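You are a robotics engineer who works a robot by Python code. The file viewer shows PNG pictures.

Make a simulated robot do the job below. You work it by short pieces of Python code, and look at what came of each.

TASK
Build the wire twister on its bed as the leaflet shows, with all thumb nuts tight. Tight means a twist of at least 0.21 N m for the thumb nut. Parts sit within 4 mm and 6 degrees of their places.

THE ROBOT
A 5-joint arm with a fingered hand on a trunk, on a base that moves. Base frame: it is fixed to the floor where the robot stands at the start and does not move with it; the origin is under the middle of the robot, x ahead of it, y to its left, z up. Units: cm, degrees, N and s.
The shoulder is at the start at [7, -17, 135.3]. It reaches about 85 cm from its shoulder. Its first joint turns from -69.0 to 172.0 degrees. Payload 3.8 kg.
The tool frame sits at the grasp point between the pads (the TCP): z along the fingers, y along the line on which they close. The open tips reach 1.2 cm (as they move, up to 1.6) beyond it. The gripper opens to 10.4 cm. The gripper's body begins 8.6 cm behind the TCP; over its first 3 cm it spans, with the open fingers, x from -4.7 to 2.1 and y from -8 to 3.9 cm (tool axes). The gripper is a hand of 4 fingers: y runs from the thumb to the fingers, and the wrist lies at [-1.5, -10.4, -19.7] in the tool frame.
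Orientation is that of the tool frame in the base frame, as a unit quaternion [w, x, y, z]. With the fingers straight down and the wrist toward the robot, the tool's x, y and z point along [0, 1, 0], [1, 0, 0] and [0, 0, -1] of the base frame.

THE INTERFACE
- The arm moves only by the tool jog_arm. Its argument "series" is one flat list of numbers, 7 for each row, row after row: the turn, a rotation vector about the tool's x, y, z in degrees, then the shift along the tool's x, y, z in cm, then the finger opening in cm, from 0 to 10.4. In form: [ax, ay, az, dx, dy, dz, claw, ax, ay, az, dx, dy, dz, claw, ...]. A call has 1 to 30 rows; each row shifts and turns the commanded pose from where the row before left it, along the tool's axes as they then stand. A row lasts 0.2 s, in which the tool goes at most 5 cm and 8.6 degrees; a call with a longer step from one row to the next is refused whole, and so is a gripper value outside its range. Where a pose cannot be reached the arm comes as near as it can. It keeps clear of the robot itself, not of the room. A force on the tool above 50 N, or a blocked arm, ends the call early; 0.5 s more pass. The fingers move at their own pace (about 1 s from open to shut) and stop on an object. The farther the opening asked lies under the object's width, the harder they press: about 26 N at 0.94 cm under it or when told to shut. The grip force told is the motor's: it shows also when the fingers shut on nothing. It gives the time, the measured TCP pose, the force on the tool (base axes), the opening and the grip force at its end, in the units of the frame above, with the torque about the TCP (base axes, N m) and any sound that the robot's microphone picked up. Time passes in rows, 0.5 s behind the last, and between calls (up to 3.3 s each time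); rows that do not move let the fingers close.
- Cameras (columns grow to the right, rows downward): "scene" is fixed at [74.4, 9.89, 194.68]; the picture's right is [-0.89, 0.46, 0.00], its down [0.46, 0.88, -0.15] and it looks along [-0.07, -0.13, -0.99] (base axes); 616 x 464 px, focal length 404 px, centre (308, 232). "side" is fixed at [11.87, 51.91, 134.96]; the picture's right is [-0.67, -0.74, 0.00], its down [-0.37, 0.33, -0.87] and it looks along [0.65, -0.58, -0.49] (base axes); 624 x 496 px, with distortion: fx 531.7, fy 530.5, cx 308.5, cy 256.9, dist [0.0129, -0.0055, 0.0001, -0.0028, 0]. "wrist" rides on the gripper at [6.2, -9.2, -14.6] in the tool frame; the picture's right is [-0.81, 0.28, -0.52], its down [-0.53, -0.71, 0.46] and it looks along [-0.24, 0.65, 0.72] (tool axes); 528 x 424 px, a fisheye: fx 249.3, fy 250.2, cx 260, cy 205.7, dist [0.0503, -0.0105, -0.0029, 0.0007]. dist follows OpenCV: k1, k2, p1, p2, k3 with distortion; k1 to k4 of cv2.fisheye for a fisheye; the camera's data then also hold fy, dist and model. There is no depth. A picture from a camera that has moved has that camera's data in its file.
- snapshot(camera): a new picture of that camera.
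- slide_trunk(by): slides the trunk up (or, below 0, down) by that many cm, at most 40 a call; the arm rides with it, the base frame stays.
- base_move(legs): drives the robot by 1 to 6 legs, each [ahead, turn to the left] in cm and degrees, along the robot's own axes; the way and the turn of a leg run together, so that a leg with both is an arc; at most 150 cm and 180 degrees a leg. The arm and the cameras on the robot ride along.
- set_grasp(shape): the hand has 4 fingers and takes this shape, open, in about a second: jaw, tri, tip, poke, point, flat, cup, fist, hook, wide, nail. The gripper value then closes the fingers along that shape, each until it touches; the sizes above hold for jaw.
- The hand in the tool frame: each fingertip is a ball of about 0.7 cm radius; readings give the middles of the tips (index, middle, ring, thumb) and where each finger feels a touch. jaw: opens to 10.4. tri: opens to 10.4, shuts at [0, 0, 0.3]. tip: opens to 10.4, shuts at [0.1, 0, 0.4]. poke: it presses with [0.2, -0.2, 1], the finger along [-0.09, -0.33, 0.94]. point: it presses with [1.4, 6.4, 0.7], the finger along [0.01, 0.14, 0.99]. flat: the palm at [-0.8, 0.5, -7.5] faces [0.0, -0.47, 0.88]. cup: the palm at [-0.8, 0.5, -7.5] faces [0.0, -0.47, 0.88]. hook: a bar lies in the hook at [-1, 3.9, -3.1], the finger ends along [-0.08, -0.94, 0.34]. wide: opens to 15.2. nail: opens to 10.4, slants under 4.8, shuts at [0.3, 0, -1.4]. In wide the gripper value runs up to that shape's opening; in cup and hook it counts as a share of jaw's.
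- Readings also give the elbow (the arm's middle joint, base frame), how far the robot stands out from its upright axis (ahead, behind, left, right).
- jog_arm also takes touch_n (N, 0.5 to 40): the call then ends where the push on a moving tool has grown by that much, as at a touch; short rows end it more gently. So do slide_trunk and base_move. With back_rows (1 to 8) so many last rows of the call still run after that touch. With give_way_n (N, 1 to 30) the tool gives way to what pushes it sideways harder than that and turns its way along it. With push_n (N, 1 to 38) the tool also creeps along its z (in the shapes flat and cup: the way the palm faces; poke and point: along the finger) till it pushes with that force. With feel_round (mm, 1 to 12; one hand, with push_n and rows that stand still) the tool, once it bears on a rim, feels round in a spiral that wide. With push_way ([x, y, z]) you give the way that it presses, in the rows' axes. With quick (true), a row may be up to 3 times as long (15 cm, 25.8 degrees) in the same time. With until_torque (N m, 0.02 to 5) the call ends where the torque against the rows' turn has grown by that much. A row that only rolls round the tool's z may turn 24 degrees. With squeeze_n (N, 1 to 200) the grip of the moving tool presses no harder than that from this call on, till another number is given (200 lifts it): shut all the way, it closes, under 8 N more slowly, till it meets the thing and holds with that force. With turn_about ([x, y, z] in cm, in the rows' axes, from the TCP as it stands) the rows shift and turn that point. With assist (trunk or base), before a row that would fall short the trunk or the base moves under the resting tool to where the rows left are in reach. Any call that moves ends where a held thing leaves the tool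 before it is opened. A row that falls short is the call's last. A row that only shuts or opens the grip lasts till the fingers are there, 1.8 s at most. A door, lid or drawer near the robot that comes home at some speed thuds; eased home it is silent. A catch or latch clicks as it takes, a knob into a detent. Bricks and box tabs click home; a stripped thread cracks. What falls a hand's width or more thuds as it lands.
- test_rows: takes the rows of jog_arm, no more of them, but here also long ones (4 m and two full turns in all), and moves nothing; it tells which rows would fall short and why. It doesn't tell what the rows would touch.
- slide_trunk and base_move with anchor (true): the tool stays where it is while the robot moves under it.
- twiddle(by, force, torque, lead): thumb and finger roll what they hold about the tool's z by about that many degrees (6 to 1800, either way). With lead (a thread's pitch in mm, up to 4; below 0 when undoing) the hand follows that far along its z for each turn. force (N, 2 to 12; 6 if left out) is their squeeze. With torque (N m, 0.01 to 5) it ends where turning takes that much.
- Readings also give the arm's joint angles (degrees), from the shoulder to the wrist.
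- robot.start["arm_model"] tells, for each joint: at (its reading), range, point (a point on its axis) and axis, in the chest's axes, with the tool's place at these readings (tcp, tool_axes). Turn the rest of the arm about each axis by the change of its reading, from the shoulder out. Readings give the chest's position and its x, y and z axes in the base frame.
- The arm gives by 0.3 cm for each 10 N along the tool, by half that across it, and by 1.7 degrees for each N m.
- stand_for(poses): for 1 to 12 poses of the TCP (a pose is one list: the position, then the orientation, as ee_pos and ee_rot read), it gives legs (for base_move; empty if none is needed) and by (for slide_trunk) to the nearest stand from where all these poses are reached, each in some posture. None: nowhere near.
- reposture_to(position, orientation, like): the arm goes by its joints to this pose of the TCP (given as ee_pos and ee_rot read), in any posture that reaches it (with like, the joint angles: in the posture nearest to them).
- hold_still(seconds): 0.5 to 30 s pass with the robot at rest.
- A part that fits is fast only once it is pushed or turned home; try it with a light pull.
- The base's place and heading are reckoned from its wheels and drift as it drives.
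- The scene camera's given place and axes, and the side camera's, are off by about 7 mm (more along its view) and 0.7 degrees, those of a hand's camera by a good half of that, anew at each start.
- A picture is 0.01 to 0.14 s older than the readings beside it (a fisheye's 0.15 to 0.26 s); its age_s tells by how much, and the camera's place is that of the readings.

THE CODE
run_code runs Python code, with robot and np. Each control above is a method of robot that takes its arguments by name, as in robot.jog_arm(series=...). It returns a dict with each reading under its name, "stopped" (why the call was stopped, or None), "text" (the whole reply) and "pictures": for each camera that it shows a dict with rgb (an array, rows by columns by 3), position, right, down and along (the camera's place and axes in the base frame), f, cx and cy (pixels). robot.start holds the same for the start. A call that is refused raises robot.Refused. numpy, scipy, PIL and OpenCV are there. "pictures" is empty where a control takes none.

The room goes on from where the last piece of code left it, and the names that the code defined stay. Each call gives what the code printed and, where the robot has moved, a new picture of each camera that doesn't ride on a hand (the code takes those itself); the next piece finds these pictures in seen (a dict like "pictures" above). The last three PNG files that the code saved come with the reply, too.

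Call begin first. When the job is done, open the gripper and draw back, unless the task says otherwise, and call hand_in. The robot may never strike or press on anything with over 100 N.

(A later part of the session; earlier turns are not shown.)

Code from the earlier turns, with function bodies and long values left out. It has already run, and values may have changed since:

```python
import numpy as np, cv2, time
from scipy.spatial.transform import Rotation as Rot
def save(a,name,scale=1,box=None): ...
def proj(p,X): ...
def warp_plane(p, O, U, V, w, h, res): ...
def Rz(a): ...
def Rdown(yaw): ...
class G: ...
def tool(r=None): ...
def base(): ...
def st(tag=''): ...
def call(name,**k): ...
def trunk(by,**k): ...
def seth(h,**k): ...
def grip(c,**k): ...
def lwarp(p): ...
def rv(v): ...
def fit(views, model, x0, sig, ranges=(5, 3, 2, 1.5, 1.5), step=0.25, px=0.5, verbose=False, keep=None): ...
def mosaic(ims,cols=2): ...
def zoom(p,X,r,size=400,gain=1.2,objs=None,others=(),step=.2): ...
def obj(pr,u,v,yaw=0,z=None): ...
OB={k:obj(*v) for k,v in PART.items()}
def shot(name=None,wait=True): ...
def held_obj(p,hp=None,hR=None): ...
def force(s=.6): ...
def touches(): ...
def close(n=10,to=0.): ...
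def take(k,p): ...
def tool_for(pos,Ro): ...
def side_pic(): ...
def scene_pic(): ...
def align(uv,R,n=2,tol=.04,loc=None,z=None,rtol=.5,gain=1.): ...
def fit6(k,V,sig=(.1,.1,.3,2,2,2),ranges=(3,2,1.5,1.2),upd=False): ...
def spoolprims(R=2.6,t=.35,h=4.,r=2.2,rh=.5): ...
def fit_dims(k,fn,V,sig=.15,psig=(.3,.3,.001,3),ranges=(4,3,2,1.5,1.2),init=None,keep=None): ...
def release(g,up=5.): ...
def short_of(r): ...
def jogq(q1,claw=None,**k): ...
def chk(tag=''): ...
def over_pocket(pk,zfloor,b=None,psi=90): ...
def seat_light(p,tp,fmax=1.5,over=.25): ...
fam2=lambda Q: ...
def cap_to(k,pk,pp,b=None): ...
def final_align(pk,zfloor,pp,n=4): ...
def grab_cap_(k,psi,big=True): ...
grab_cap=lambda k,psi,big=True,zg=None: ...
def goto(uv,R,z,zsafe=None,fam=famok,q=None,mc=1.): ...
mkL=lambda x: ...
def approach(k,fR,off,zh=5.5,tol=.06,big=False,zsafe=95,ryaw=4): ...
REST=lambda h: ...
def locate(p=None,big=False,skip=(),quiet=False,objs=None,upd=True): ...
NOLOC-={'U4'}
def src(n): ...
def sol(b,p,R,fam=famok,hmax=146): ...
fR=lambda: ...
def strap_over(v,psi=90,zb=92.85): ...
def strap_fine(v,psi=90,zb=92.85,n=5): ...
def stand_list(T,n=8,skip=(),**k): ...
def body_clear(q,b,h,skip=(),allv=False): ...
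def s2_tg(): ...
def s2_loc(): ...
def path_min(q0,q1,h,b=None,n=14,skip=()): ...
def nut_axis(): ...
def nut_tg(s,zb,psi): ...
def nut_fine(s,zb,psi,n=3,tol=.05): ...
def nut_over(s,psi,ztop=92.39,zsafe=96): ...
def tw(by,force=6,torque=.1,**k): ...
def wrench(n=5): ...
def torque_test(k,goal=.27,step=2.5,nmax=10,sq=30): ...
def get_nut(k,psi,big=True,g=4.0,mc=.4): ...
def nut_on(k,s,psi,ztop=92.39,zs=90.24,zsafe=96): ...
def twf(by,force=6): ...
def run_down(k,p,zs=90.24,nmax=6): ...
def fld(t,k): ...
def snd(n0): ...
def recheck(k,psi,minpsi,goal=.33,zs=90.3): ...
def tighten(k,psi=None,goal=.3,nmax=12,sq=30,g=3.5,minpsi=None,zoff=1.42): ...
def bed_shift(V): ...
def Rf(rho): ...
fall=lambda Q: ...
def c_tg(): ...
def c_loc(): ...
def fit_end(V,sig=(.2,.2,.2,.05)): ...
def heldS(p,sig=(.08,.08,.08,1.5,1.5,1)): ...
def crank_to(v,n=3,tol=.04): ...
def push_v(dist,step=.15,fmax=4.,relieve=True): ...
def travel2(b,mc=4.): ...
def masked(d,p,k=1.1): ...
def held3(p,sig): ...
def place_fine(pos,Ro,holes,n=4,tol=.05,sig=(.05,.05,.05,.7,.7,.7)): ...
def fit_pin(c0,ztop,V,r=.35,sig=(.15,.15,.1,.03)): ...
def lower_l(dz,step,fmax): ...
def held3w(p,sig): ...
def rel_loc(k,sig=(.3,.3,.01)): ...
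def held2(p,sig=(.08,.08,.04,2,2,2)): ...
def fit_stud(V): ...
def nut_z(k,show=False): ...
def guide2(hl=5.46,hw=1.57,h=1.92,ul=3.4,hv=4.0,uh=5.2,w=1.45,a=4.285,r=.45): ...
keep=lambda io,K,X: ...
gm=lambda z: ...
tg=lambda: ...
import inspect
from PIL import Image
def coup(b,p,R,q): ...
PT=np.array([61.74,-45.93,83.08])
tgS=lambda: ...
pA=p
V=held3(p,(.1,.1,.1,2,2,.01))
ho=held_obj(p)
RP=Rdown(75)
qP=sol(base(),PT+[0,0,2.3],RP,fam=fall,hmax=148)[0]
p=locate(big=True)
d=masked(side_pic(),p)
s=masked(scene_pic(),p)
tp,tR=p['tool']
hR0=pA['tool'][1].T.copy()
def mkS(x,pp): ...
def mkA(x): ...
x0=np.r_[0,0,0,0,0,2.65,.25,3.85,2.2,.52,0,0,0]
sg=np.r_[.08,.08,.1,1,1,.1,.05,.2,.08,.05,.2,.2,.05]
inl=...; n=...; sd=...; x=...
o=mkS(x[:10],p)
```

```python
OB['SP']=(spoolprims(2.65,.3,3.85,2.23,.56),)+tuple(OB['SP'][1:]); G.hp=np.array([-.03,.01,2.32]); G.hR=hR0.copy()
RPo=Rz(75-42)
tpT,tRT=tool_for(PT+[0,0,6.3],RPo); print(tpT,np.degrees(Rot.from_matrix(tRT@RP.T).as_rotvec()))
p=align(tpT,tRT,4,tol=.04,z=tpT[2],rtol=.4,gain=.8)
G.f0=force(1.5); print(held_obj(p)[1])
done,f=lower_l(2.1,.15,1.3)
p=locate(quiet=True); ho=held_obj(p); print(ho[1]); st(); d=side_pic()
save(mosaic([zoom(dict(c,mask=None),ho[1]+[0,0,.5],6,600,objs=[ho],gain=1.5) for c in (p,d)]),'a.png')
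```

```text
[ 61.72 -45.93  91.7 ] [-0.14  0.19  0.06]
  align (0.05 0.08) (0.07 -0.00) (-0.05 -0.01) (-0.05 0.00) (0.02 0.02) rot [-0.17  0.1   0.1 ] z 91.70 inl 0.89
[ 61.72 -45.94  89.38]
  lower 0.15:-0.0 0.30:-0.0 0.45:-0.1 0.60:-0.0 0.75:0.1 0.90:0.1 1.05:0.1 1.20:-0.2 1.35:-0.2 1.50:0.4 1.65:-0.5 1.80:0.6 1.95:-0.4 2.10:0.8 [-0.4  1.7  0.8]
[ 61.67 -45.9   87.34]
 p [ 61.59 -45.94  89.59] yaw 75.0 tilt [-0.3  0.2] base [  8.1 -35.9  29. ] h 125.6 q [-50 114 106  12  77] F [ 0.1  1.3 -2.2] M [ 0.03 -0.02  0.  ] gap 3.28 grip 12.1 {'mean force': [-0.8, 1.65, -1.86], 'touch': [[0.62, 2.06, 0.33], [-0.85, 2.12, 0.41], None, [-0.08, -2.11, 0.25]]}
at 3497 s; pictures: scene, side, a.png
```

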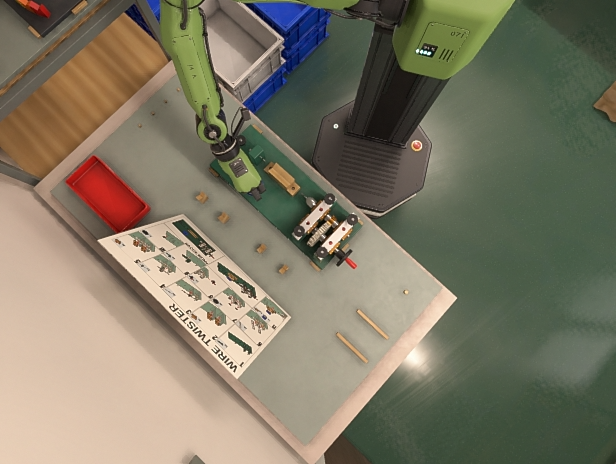

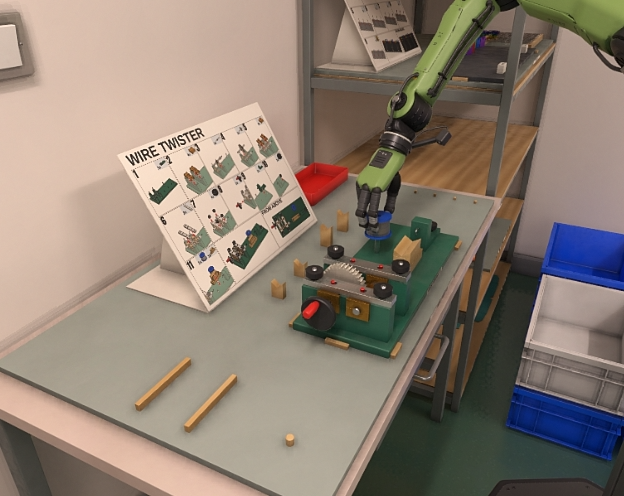

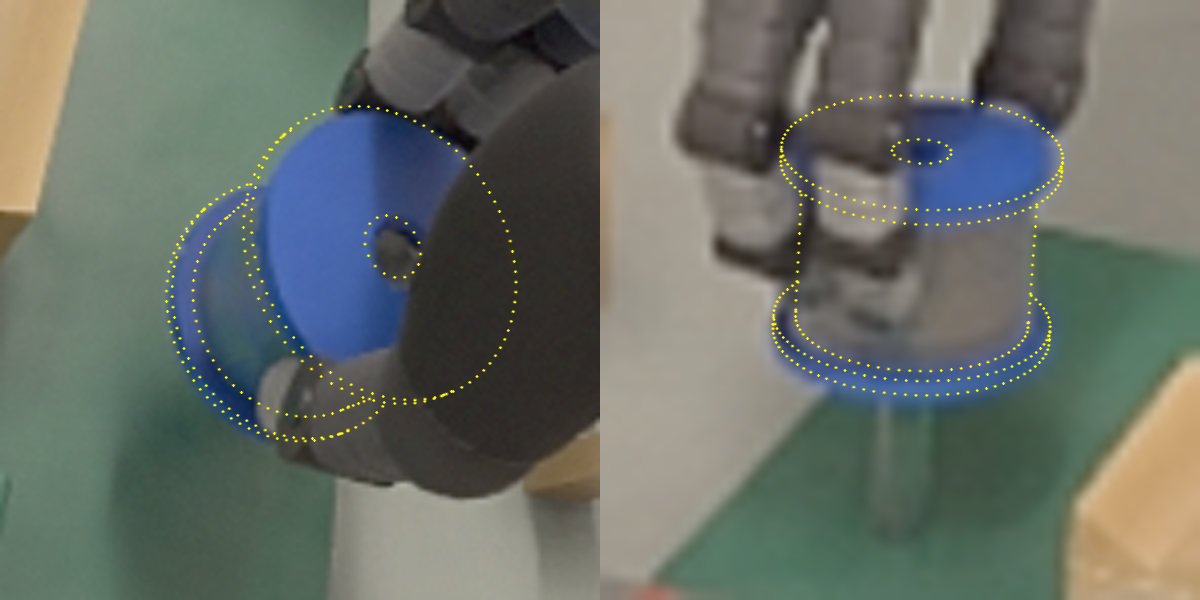

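```python
print(G.r['fingertips'])
V=held3(p,(.15,.15,.15,3,3,.01)); ho=held_obj(p); print(G.hp,ho[1],'axis',ho[2][:,2].round(3))
print(force(2.)-G.f0)
save(mosaic([zoom(dict(c,mask=None),ho[1]+[0,0,.5],6,600,objs=[ho],gain=1.5) for c in (p,V[0])]),'a.png')
```

```text
[[0.79, 2.29, 0.42], [-0.92, 2.46, 0.44], [-2.54, -0.51, -6.58], [-0.03, -2.5, 0.33]]
  held d [-0.07 -0.05  0.1   1.26  2.02  0.  ] sd [0.01 0.02 0.03 0.33 0.3  0.01] inl 0.87 n 164
[-0.1  -0.04  2.42] [ 61.72 -45.97  87.24] axis [0.04 0.01 1.  ]
[-0.2   2.08  0.61]
at 3499 s; pictures: scene, side, a.png
```

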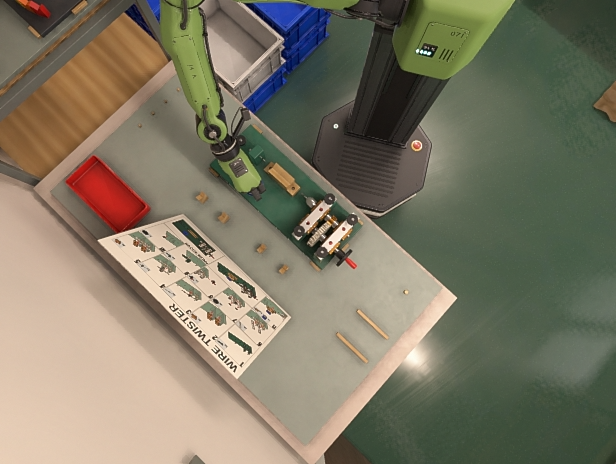

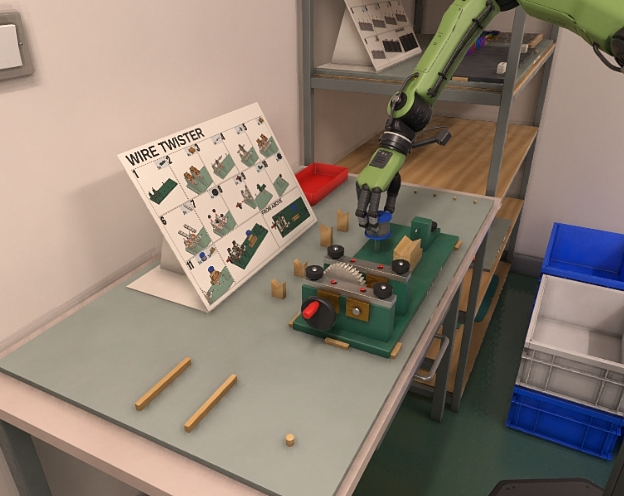

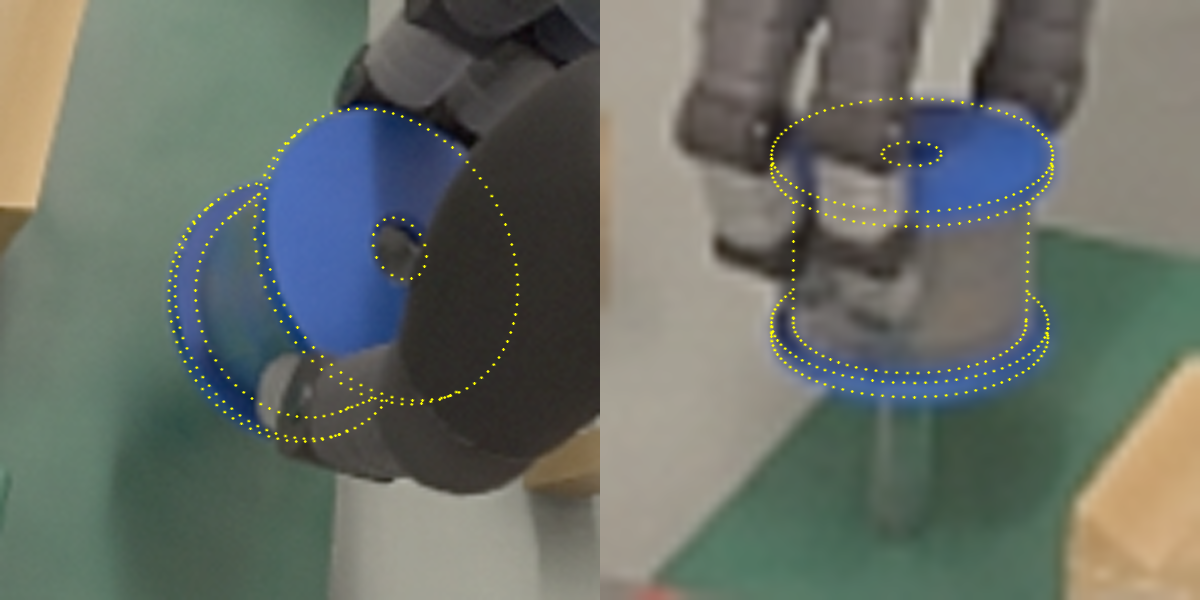

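```python
log=[]; z0=tool()[0][2]
for i in range(16):
    trunk(-.25); f=force(.8)-G.f0; log.append((round(z0-tool()[0][2],2),f.round(1).tolist(),G.r['finger_gap']))
    if f[2]>3.5 or np.hypot(f[0],f[1])>6: break
for l in log: print(l)
p=locate(quiet=True); V=held3(p,(.15,.15,.15,3,3,.01)); ho=held_obj(p); print(G.hp,ho[1],'axis',ho[2][:,2].round(3)); st()
save(mosaic([zoom(dict(c,mask=None),ho[1]+[0,0,1.5],6,600,objs=[ho],gain=1.5) for c in (p,V[0])]),'a.png')
```

```text
(np.float64(0.26), [-1.8, 1.2, 0.2], 3.3)
(np.float64(0.56), [-0.8, 1.8, 0.9], 3.18)
(np.float64(0.76), [-1.2, 1.1, 0.5], 3.15)
(np.float64(1.03), [-1.5, 1.1, -0.3], 3.14)
(np.float64(1.28), [-1.3, 1.3, 0.5], 3.14)
(np.float64(1.62), [-1.0, 1.8, -0.5], 3.14)
(np.float64(1.86), [-2.6, 1.4, 1.0], 3.2)
(np.float64(2.0), [-2.1, 2.3, 0.4], 3.22)
(np.float64(2.38), [-1.8, 0.8, 0.1], 3.27)
(np.float64(2.47), [-0.9, 0.9, 0.1], 3.23)
(np.float64(2.89), [-1.5, 1.0, -0.6], 3.26)
(np.float64(3.23), [-1.5, 1.4, 0.1], 3.21)
(np.float64(3.15), [-2.5, 2.3, 0.3], 3.21)
(np.float64(3.51), [-1.1, 1.3, -0.0], 3.27)
(np.float64(3.97), [-1.7, 1.1, -0.2], 3.27)
(np.float64(4.06), [-1.0, 1.1, -0.0], 3.27)
  held d [-0.11 -0.03  0.07 -0.36 -1.5  -0.  ] sd [0.01 0.02 0.03 0.31 0.22 0.01] inl 0.94 n 192
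[-0.2  -0.07  2.48] [ 61.75 -45.98  83.14] axis [0.01 0.01 1.  ]
 p [ 61.66 -45.84  85.53] yaw 74.9 tilt [-0.2  0.2] base [  8.4 -35.8  28.8] h 121.6 q [-50 114 107  12  77] F [-1.5  1.6 -2.5] M [-0.02 -0.02  0.01] gap 3.27 grip 12.4 {'mean force': [-1.6, 0.91, -2.55], 'touch': [[0.62, 2.0, 0.37], [-0.73, 2.12, 0.38], None, [-0.18, -2.12, 0.29]]}
at 3522 s; pictures: scene, side, a.png
```

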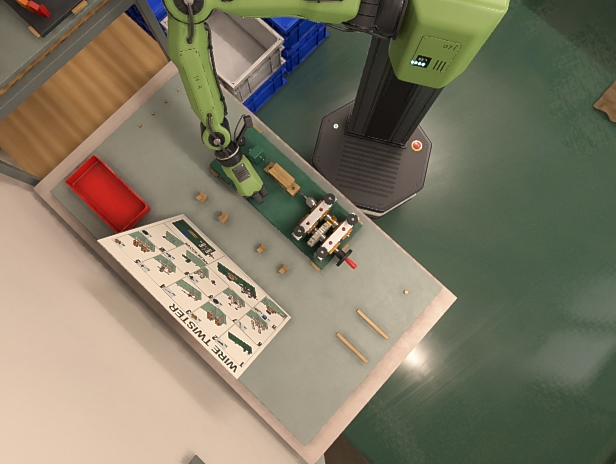

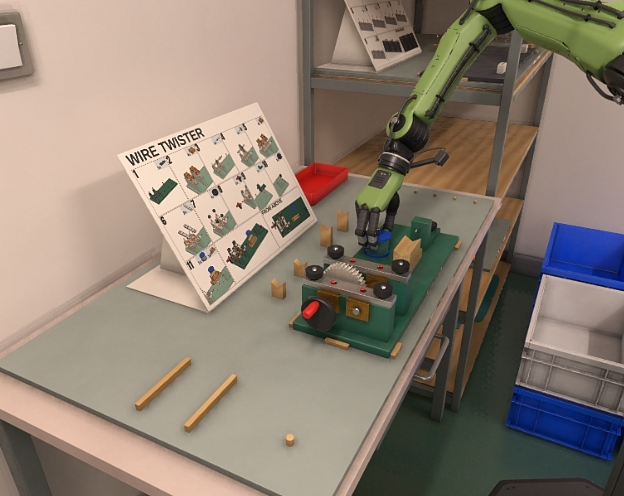

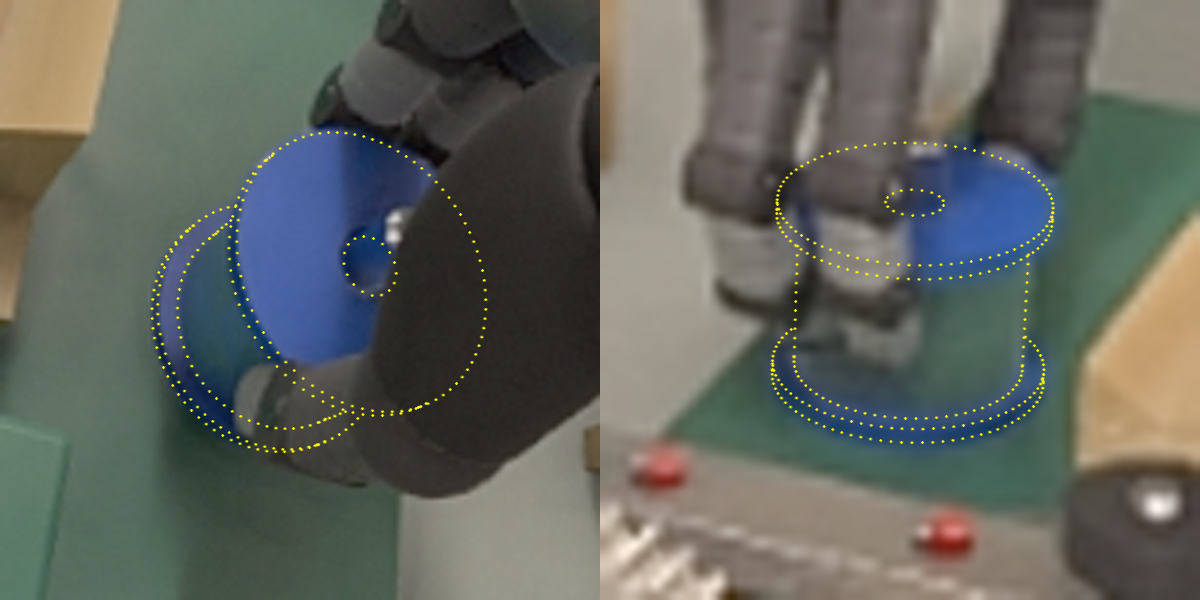

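```python
done,f=lower_l(.5,.1,2.2)
release(6.6,9.)
OB['SP']=obj(OB['SP'][0],61.74,-45.95,0,83.08); NOLOC.add('SP')
p=locate(quiet=True); d=masked(side_pic(),p); s=masked(scene_pic(),p); fit6('SP',[p,d],sig=(.15,.15,.3,2,2,.01)); o=OB['SP']; st()
save(mosaic([zoom(c,o[1]+[0,0,2],6,560,objs=[o],gain=1.5) for c in (p,d)]+[zoom(c,o[1]+[0,0,2],6,560,objs=[],gain=1.5) for c in (p,d)]),'a.png'); save(p['rgb'],'b.png'); print(snd(0))
```

```text
lower 0.10:0.1 0.20:2.9 [-1.9  2.   2.9]
  fit6 SP [ 0.04 -0.05  0.02 -0.83  0.32 -0.  ] sd [0.02 0.02 0.02 0.33 0.3  0.01] inl 0.85 n 254
 p [ 61.71 -45.88  94.2 ] yaw 75.0 tilt [-0.   0.3] base [  8.2 -35.8  29. ] h 130.2 q [-50 114 106  12  77] F [-0.2  0.1  0.1] M [-0.03 -0.01 -0.01] gap 6.57 grip 0.1 {'mean force': [0.12, -0.05, -0.12]}
['heard: snap']
at 3530 s; pictures: scene, side, a.png, b.png
```

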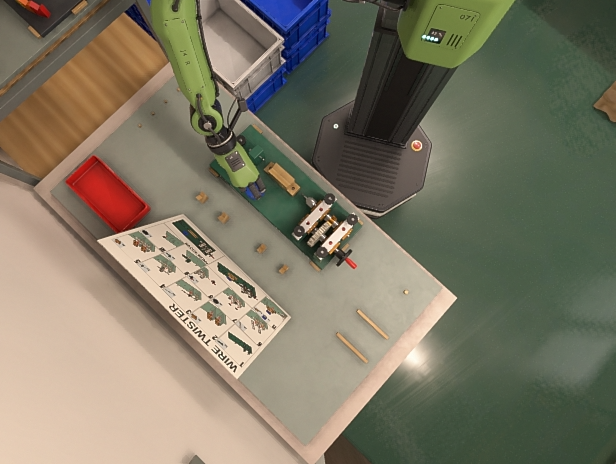

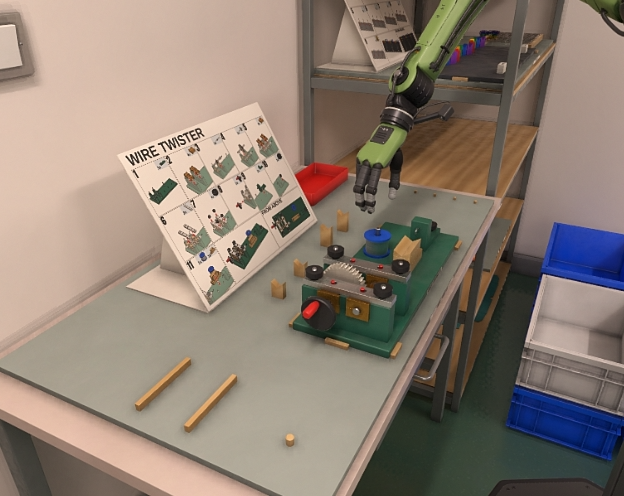

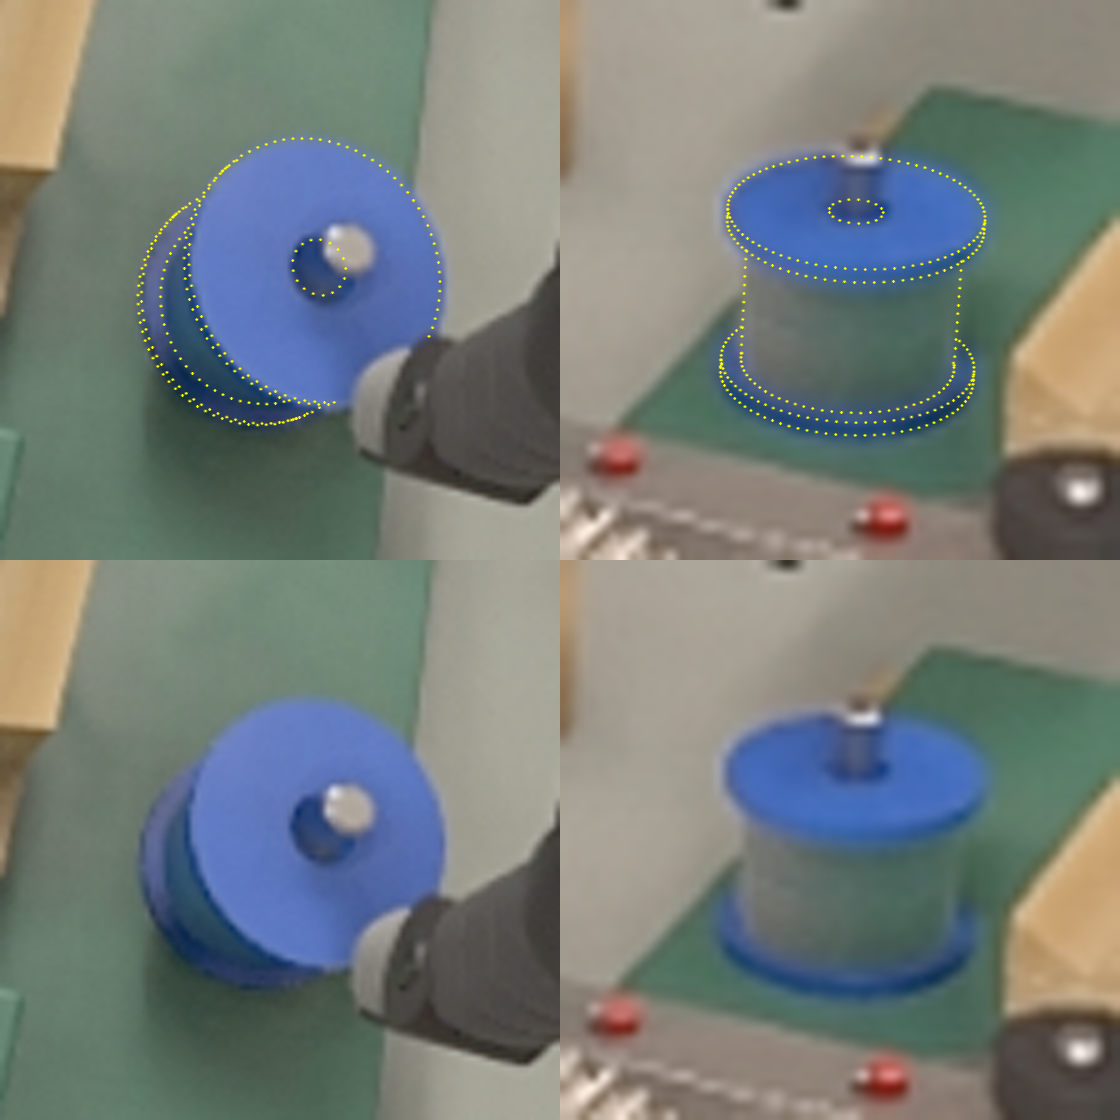

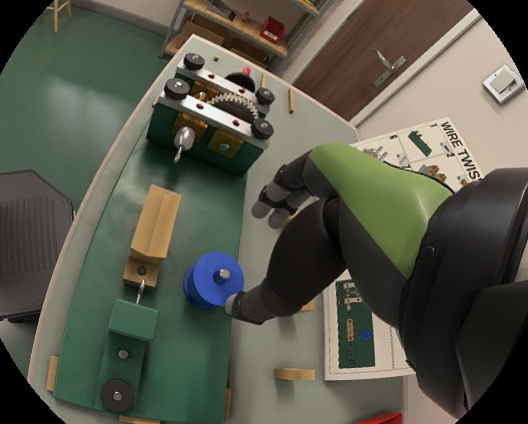

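```python
trunk(10.); p=locate(quiet=True); st()
import os,glob
print([(f,os.path.getsize(f)) for f in glob.glob('*.png')])
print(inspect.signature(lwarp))
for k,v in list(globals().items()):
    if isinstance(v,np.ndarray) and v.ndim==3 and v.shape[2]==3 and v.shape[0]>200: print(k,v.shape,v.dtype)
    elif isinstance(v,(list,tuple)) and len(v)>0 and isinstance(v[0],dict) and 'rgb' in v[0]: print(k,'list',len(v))
save(p['rgb'],'a.png')
```

```text
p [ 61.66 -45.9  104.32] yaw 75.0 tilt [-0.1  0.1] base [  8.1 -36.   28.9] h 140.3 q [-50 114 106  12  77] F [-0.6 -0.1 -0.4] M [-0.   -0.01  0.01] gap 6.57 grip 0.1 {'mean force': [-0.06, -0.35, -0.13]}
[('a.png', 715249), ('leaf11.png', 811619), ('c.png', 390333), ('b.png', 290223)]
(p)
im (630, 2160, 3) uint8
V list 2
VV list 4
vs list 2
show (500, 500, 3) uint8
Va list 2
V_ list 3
at 3533 s; pictures: scene, side, a.png
```

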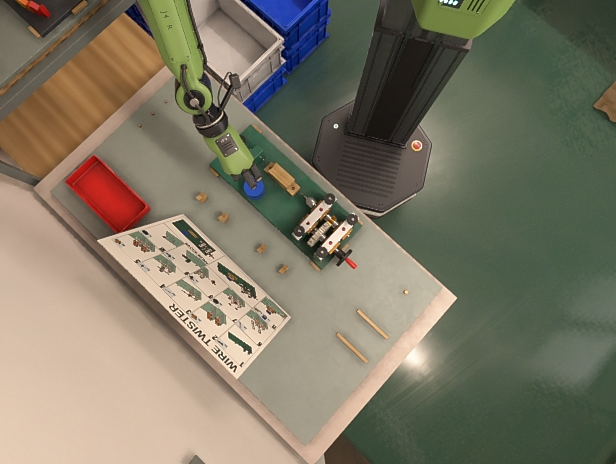

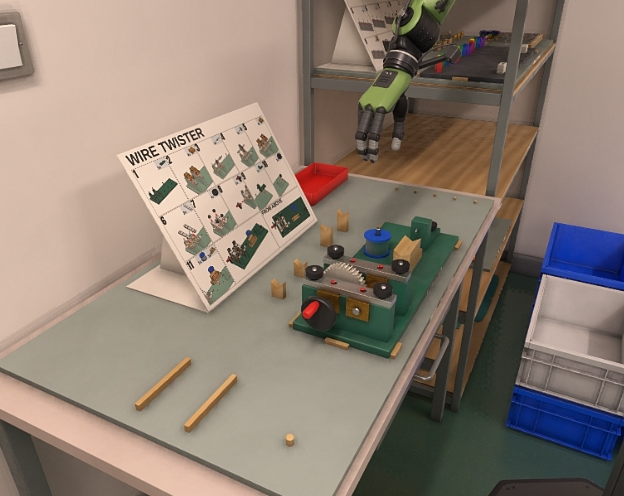

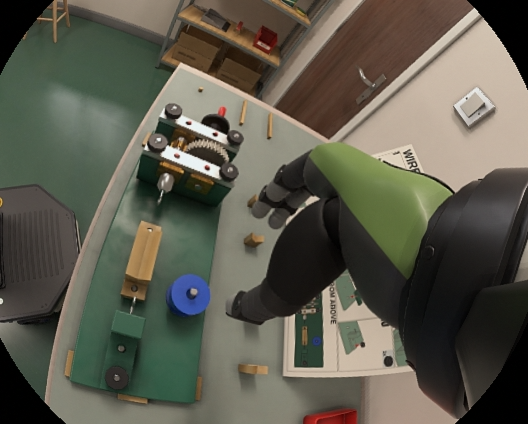

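```python
L=np.array(Image.open('leaf11.png').convert('RGB')); print(L.shape)
import shutil
Lr=cv2.resize(L,None,fx=min(1,1700/L.shape[1]),fy=min(1,1700/L.shape[1]),interpolation=cv2.INTER_AREA); save(Lr,'a.png')
d=side_pic(); s=scene_pic()
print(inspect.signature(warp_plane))
# top view of the bed from the scene camera, in the table frame (v to the left, u up)
vv,uu=np.meshgrid(np.arange(-8,-64,-1/28),np.arange(69,45,-1/28))
X=np.c_[uu.ravel(),vv.ravel(),np.full(uu.size,88.)]
ims=[]
for c in (s,p):
    m=proj(c,X).astype(np.float32).reshape(uu.shape+(2,)); ims.append(cv2.remap(c['rgb'],m[...,0],m[...,1],cv2.INTER_CUBIC))
save(np.vstack(ims),'b.png')
save(mosaic([zoom(d,np.array([57.,-22,88]),13,850,objs=[],gain=1.4),zoom(p,np.array([57.,-25,88]),13,850,objs=[],gain=1.4)]),'c.png')
```

```text
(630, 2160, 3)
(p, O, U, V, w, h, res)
at 3533 s; pictures: a.png, b.png, c.png
```

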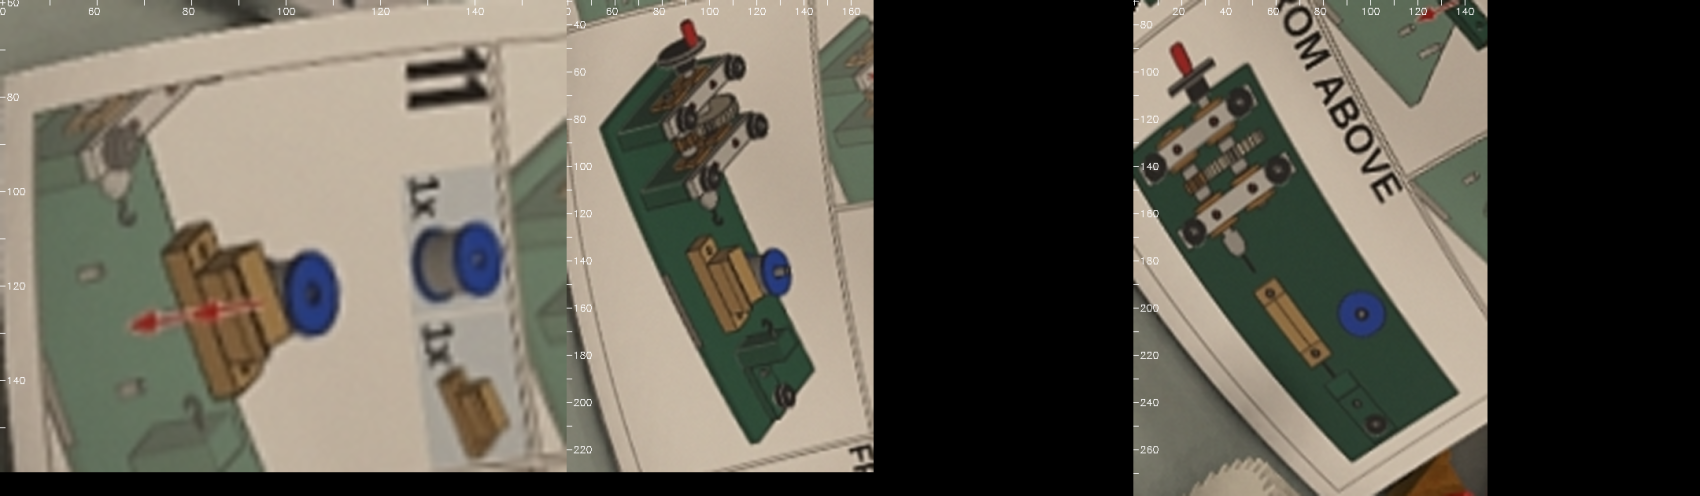

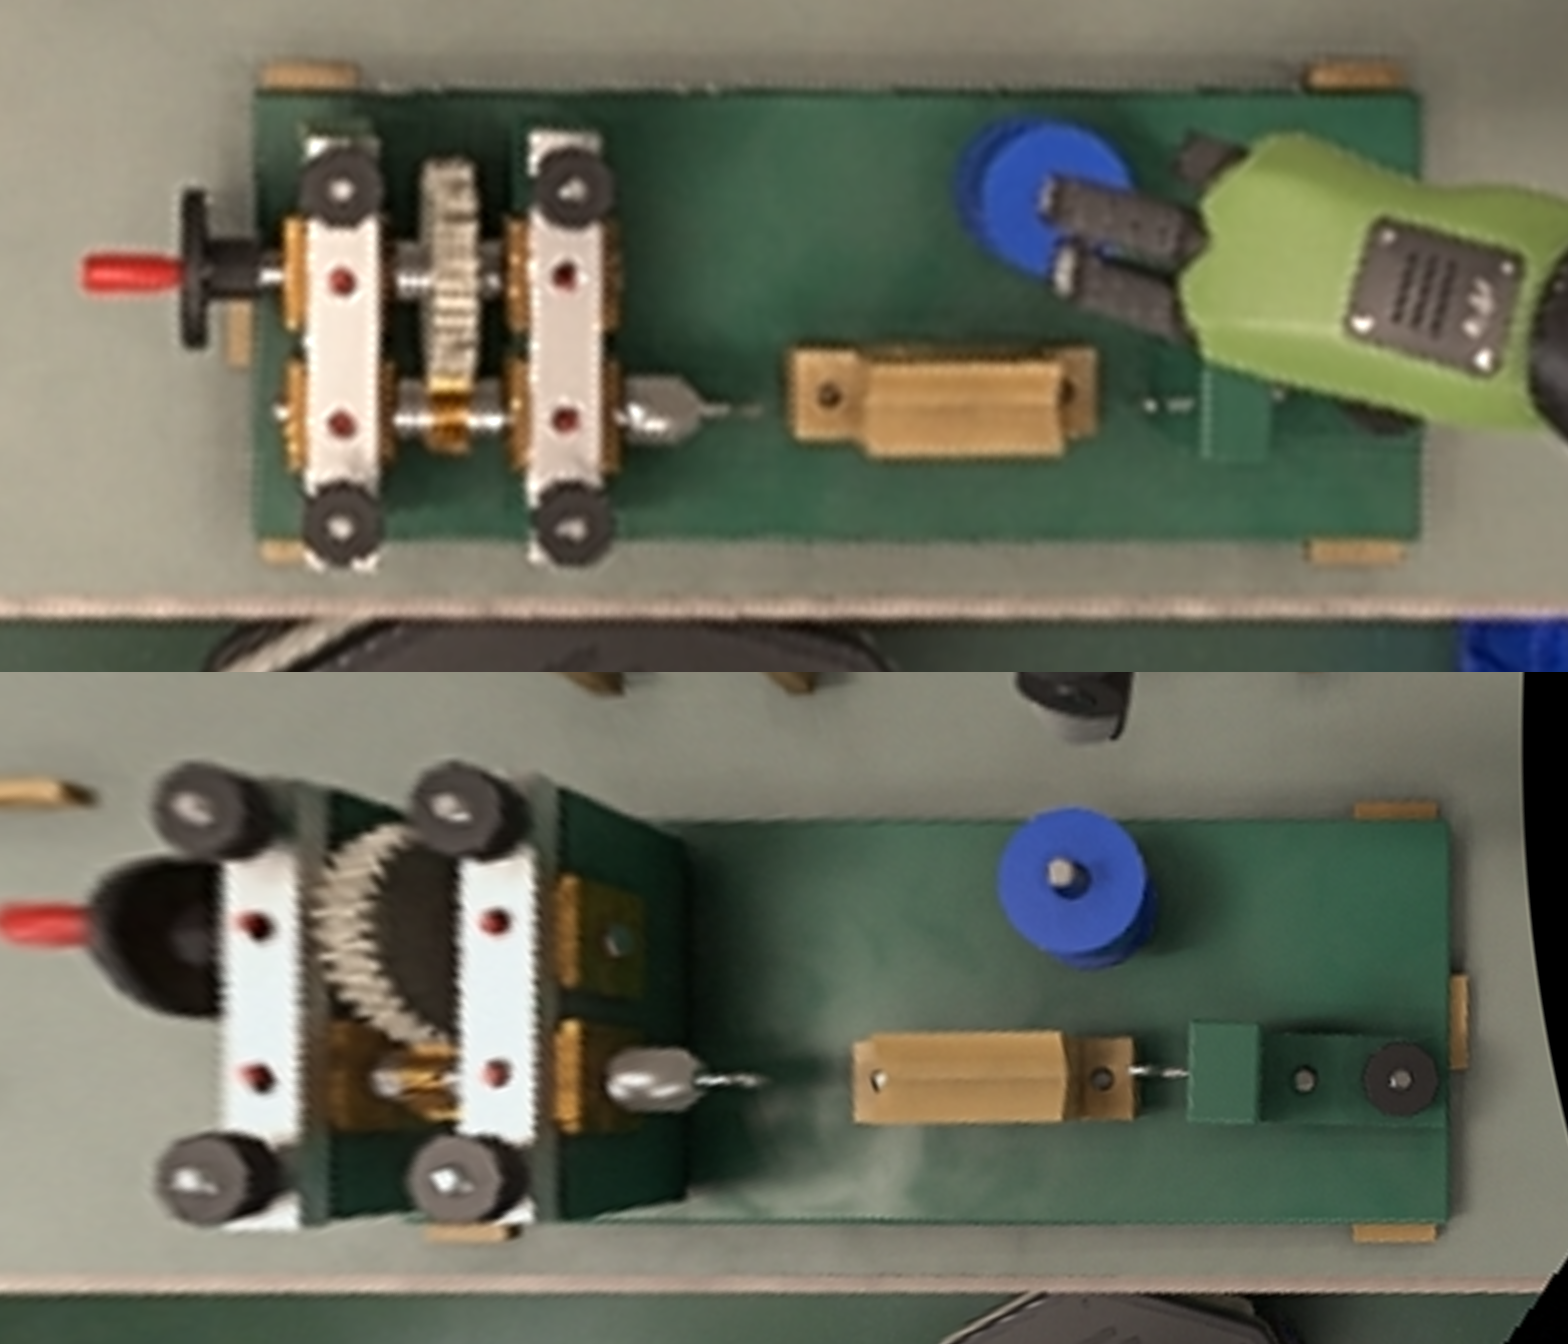

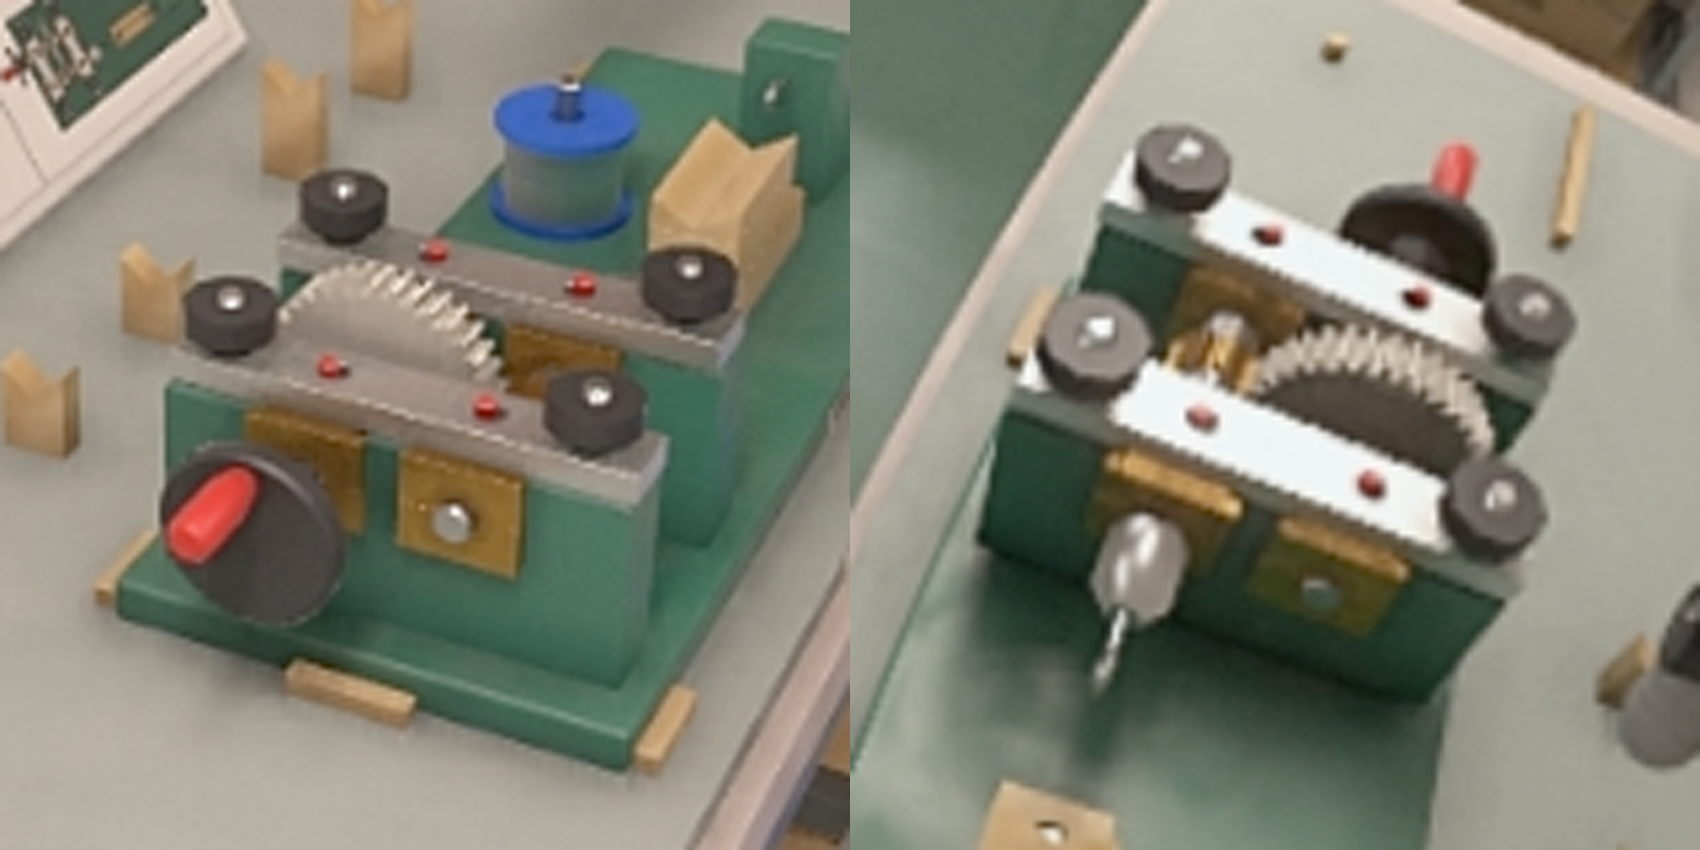

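```python
seth(147.); chk('up'); grip(10.)
travel2(np.array([-10.,-38.,20.]),mc=4.)
call('hold_still',seconds=3.); st(); print(snd(0))
s=scene_pic(); d=side_pic()
m=proj(s,X).astype(np.float32).reshape(uu.shape+(2,)); save(cv2.remap(s['rgb'],m[...,0],m[...,1],cv2.INTER_CUBIC),'a.png')
for k in ('S1','S2','T','GU','SP'):
    fit6(k,[d,s],sig=(.2,.2,.2,2,2,2 if k!='SP' else .01))
s0=robot.start['pictures'] if 'pictures' in robot.start else None
if s0: save(np.hstack([s0['scene']['rgb'],s['rgb']]),'b.png'); save(np.hstack([s0['side']['rgb'],d['rgb']]),'c.png')
```

```text
legs [[0.0, -22.5], [-18.2, 0.0], [0.0, 13.6]] (6.934611975025584, 'rack')
  drove to [ -9.9 -38.1  20.3]
 p [ 41.65 -55.91 110.93] yaw 66.4 tilt [0.  0.4] base [ -9.8 -38.   20.3] h 146.9 q [-50 114 106  12  77] F [-0.8 -0.1 -0.2] M [0. 0. 0.] gap 9.55 grip 0.1 {'mean force': [0.05, 0.06, -0.02]}
['heard: snap']
  fit6 S1 [-0.05  0.    0.    0.94 -0.17 -0.27] sd [0.03 0.03 0.02 0.83 0.31 0.37] inl 0.91 n 203
  fit6 S2 [-0.05  0.    0.05  1.36  0.28 -0.17] sd [0.03 0.03 0.02 0.82 0.3  0.34] inl 0.95 n 205
  fit6 T [-0.01  0.02 -0.01 -0.17 -0.18 -0.02] sd [0.04 0.05 0.05 0.45 0.64 0.48] inl 0.89 n 118
  fit6 GU [-0.05 -0.07 -0.09 -1.06  0.04  0.76] sd [0.03 0.05 0.04 0.48 0.47 0.29] inl 0.80 n 209
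  fit6 SP [-0.    0.01  0.02 -0.33 -0.08 -0.  ] sd [0.03 0.05 0.04 0.68 0.6  0.01] inl 0.94 n 185
at 3546 s; pictures: scene, side, a.png, b.png, c.png
```

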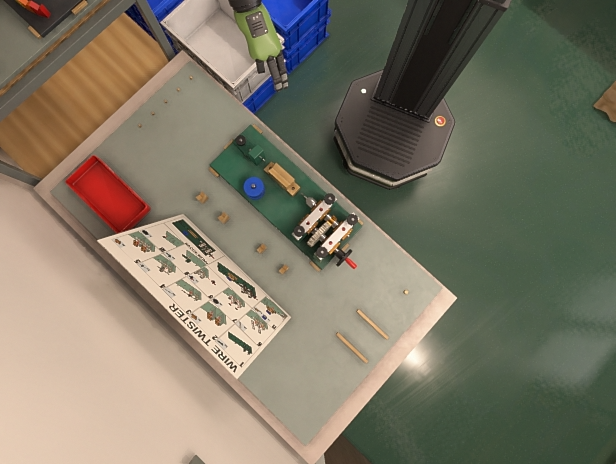

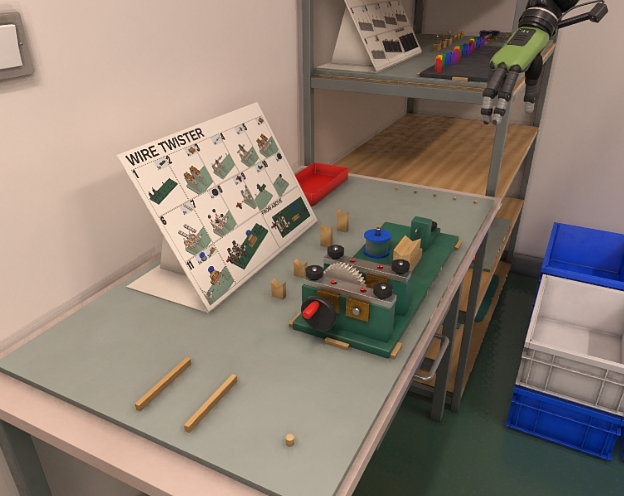

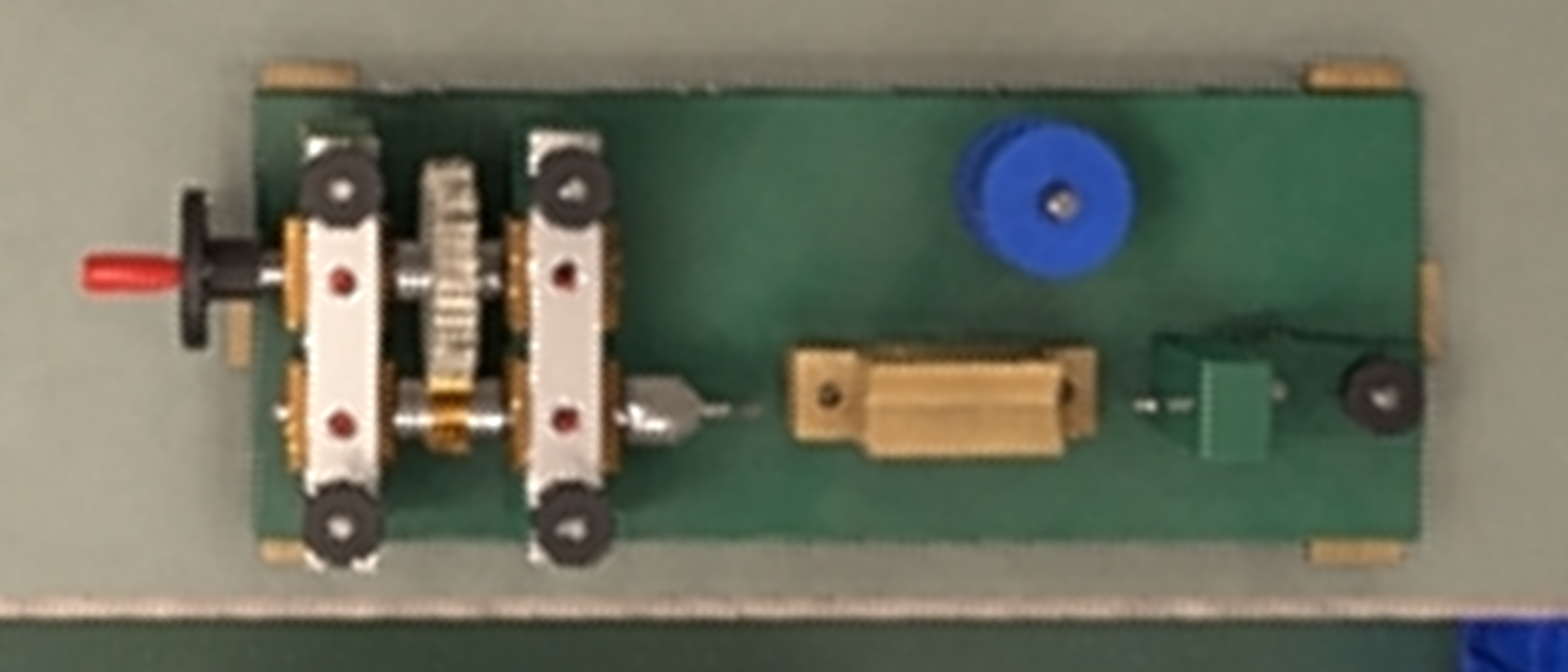

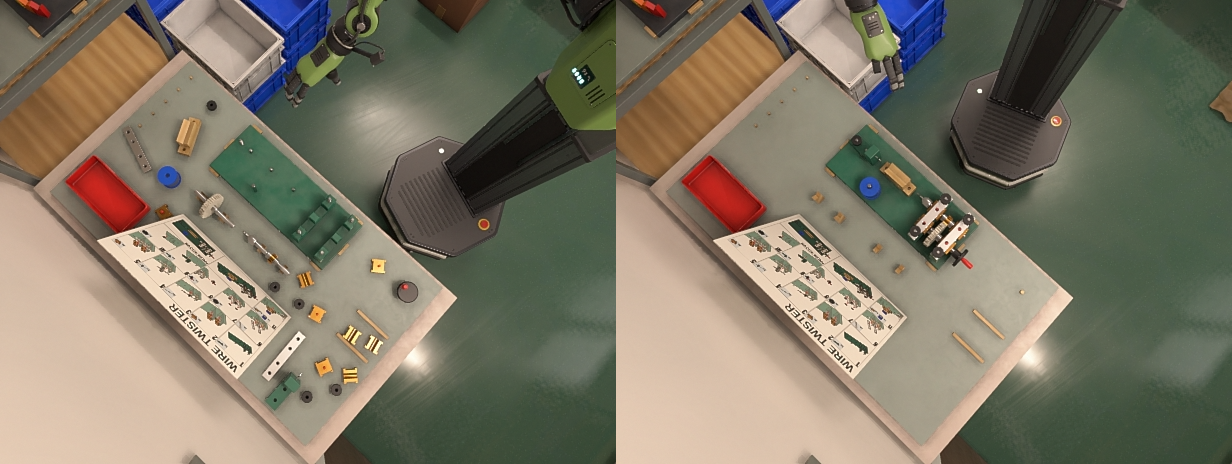

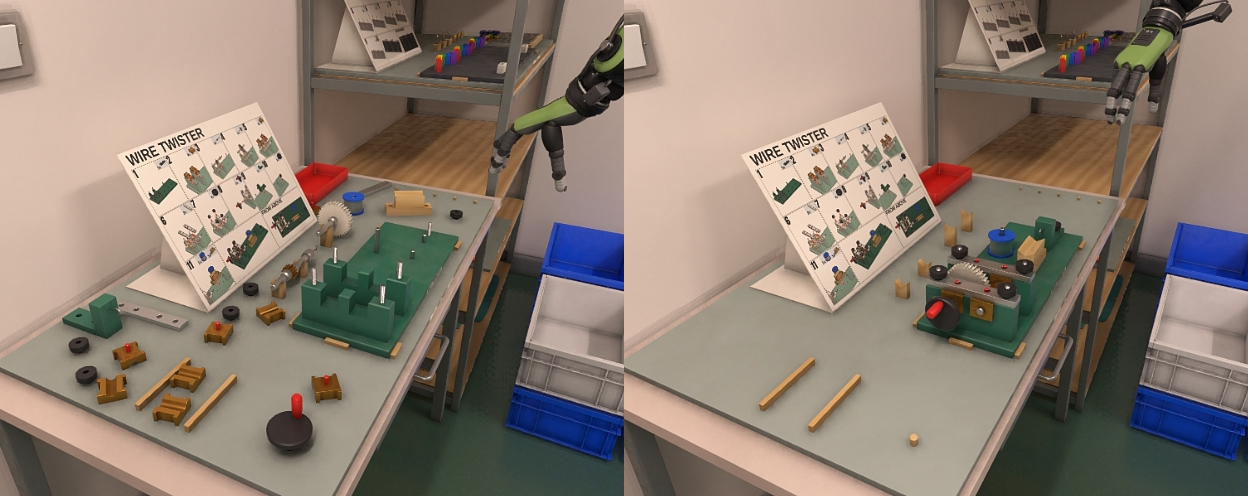

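Request:
hand_in()

```text
Handed in.
```

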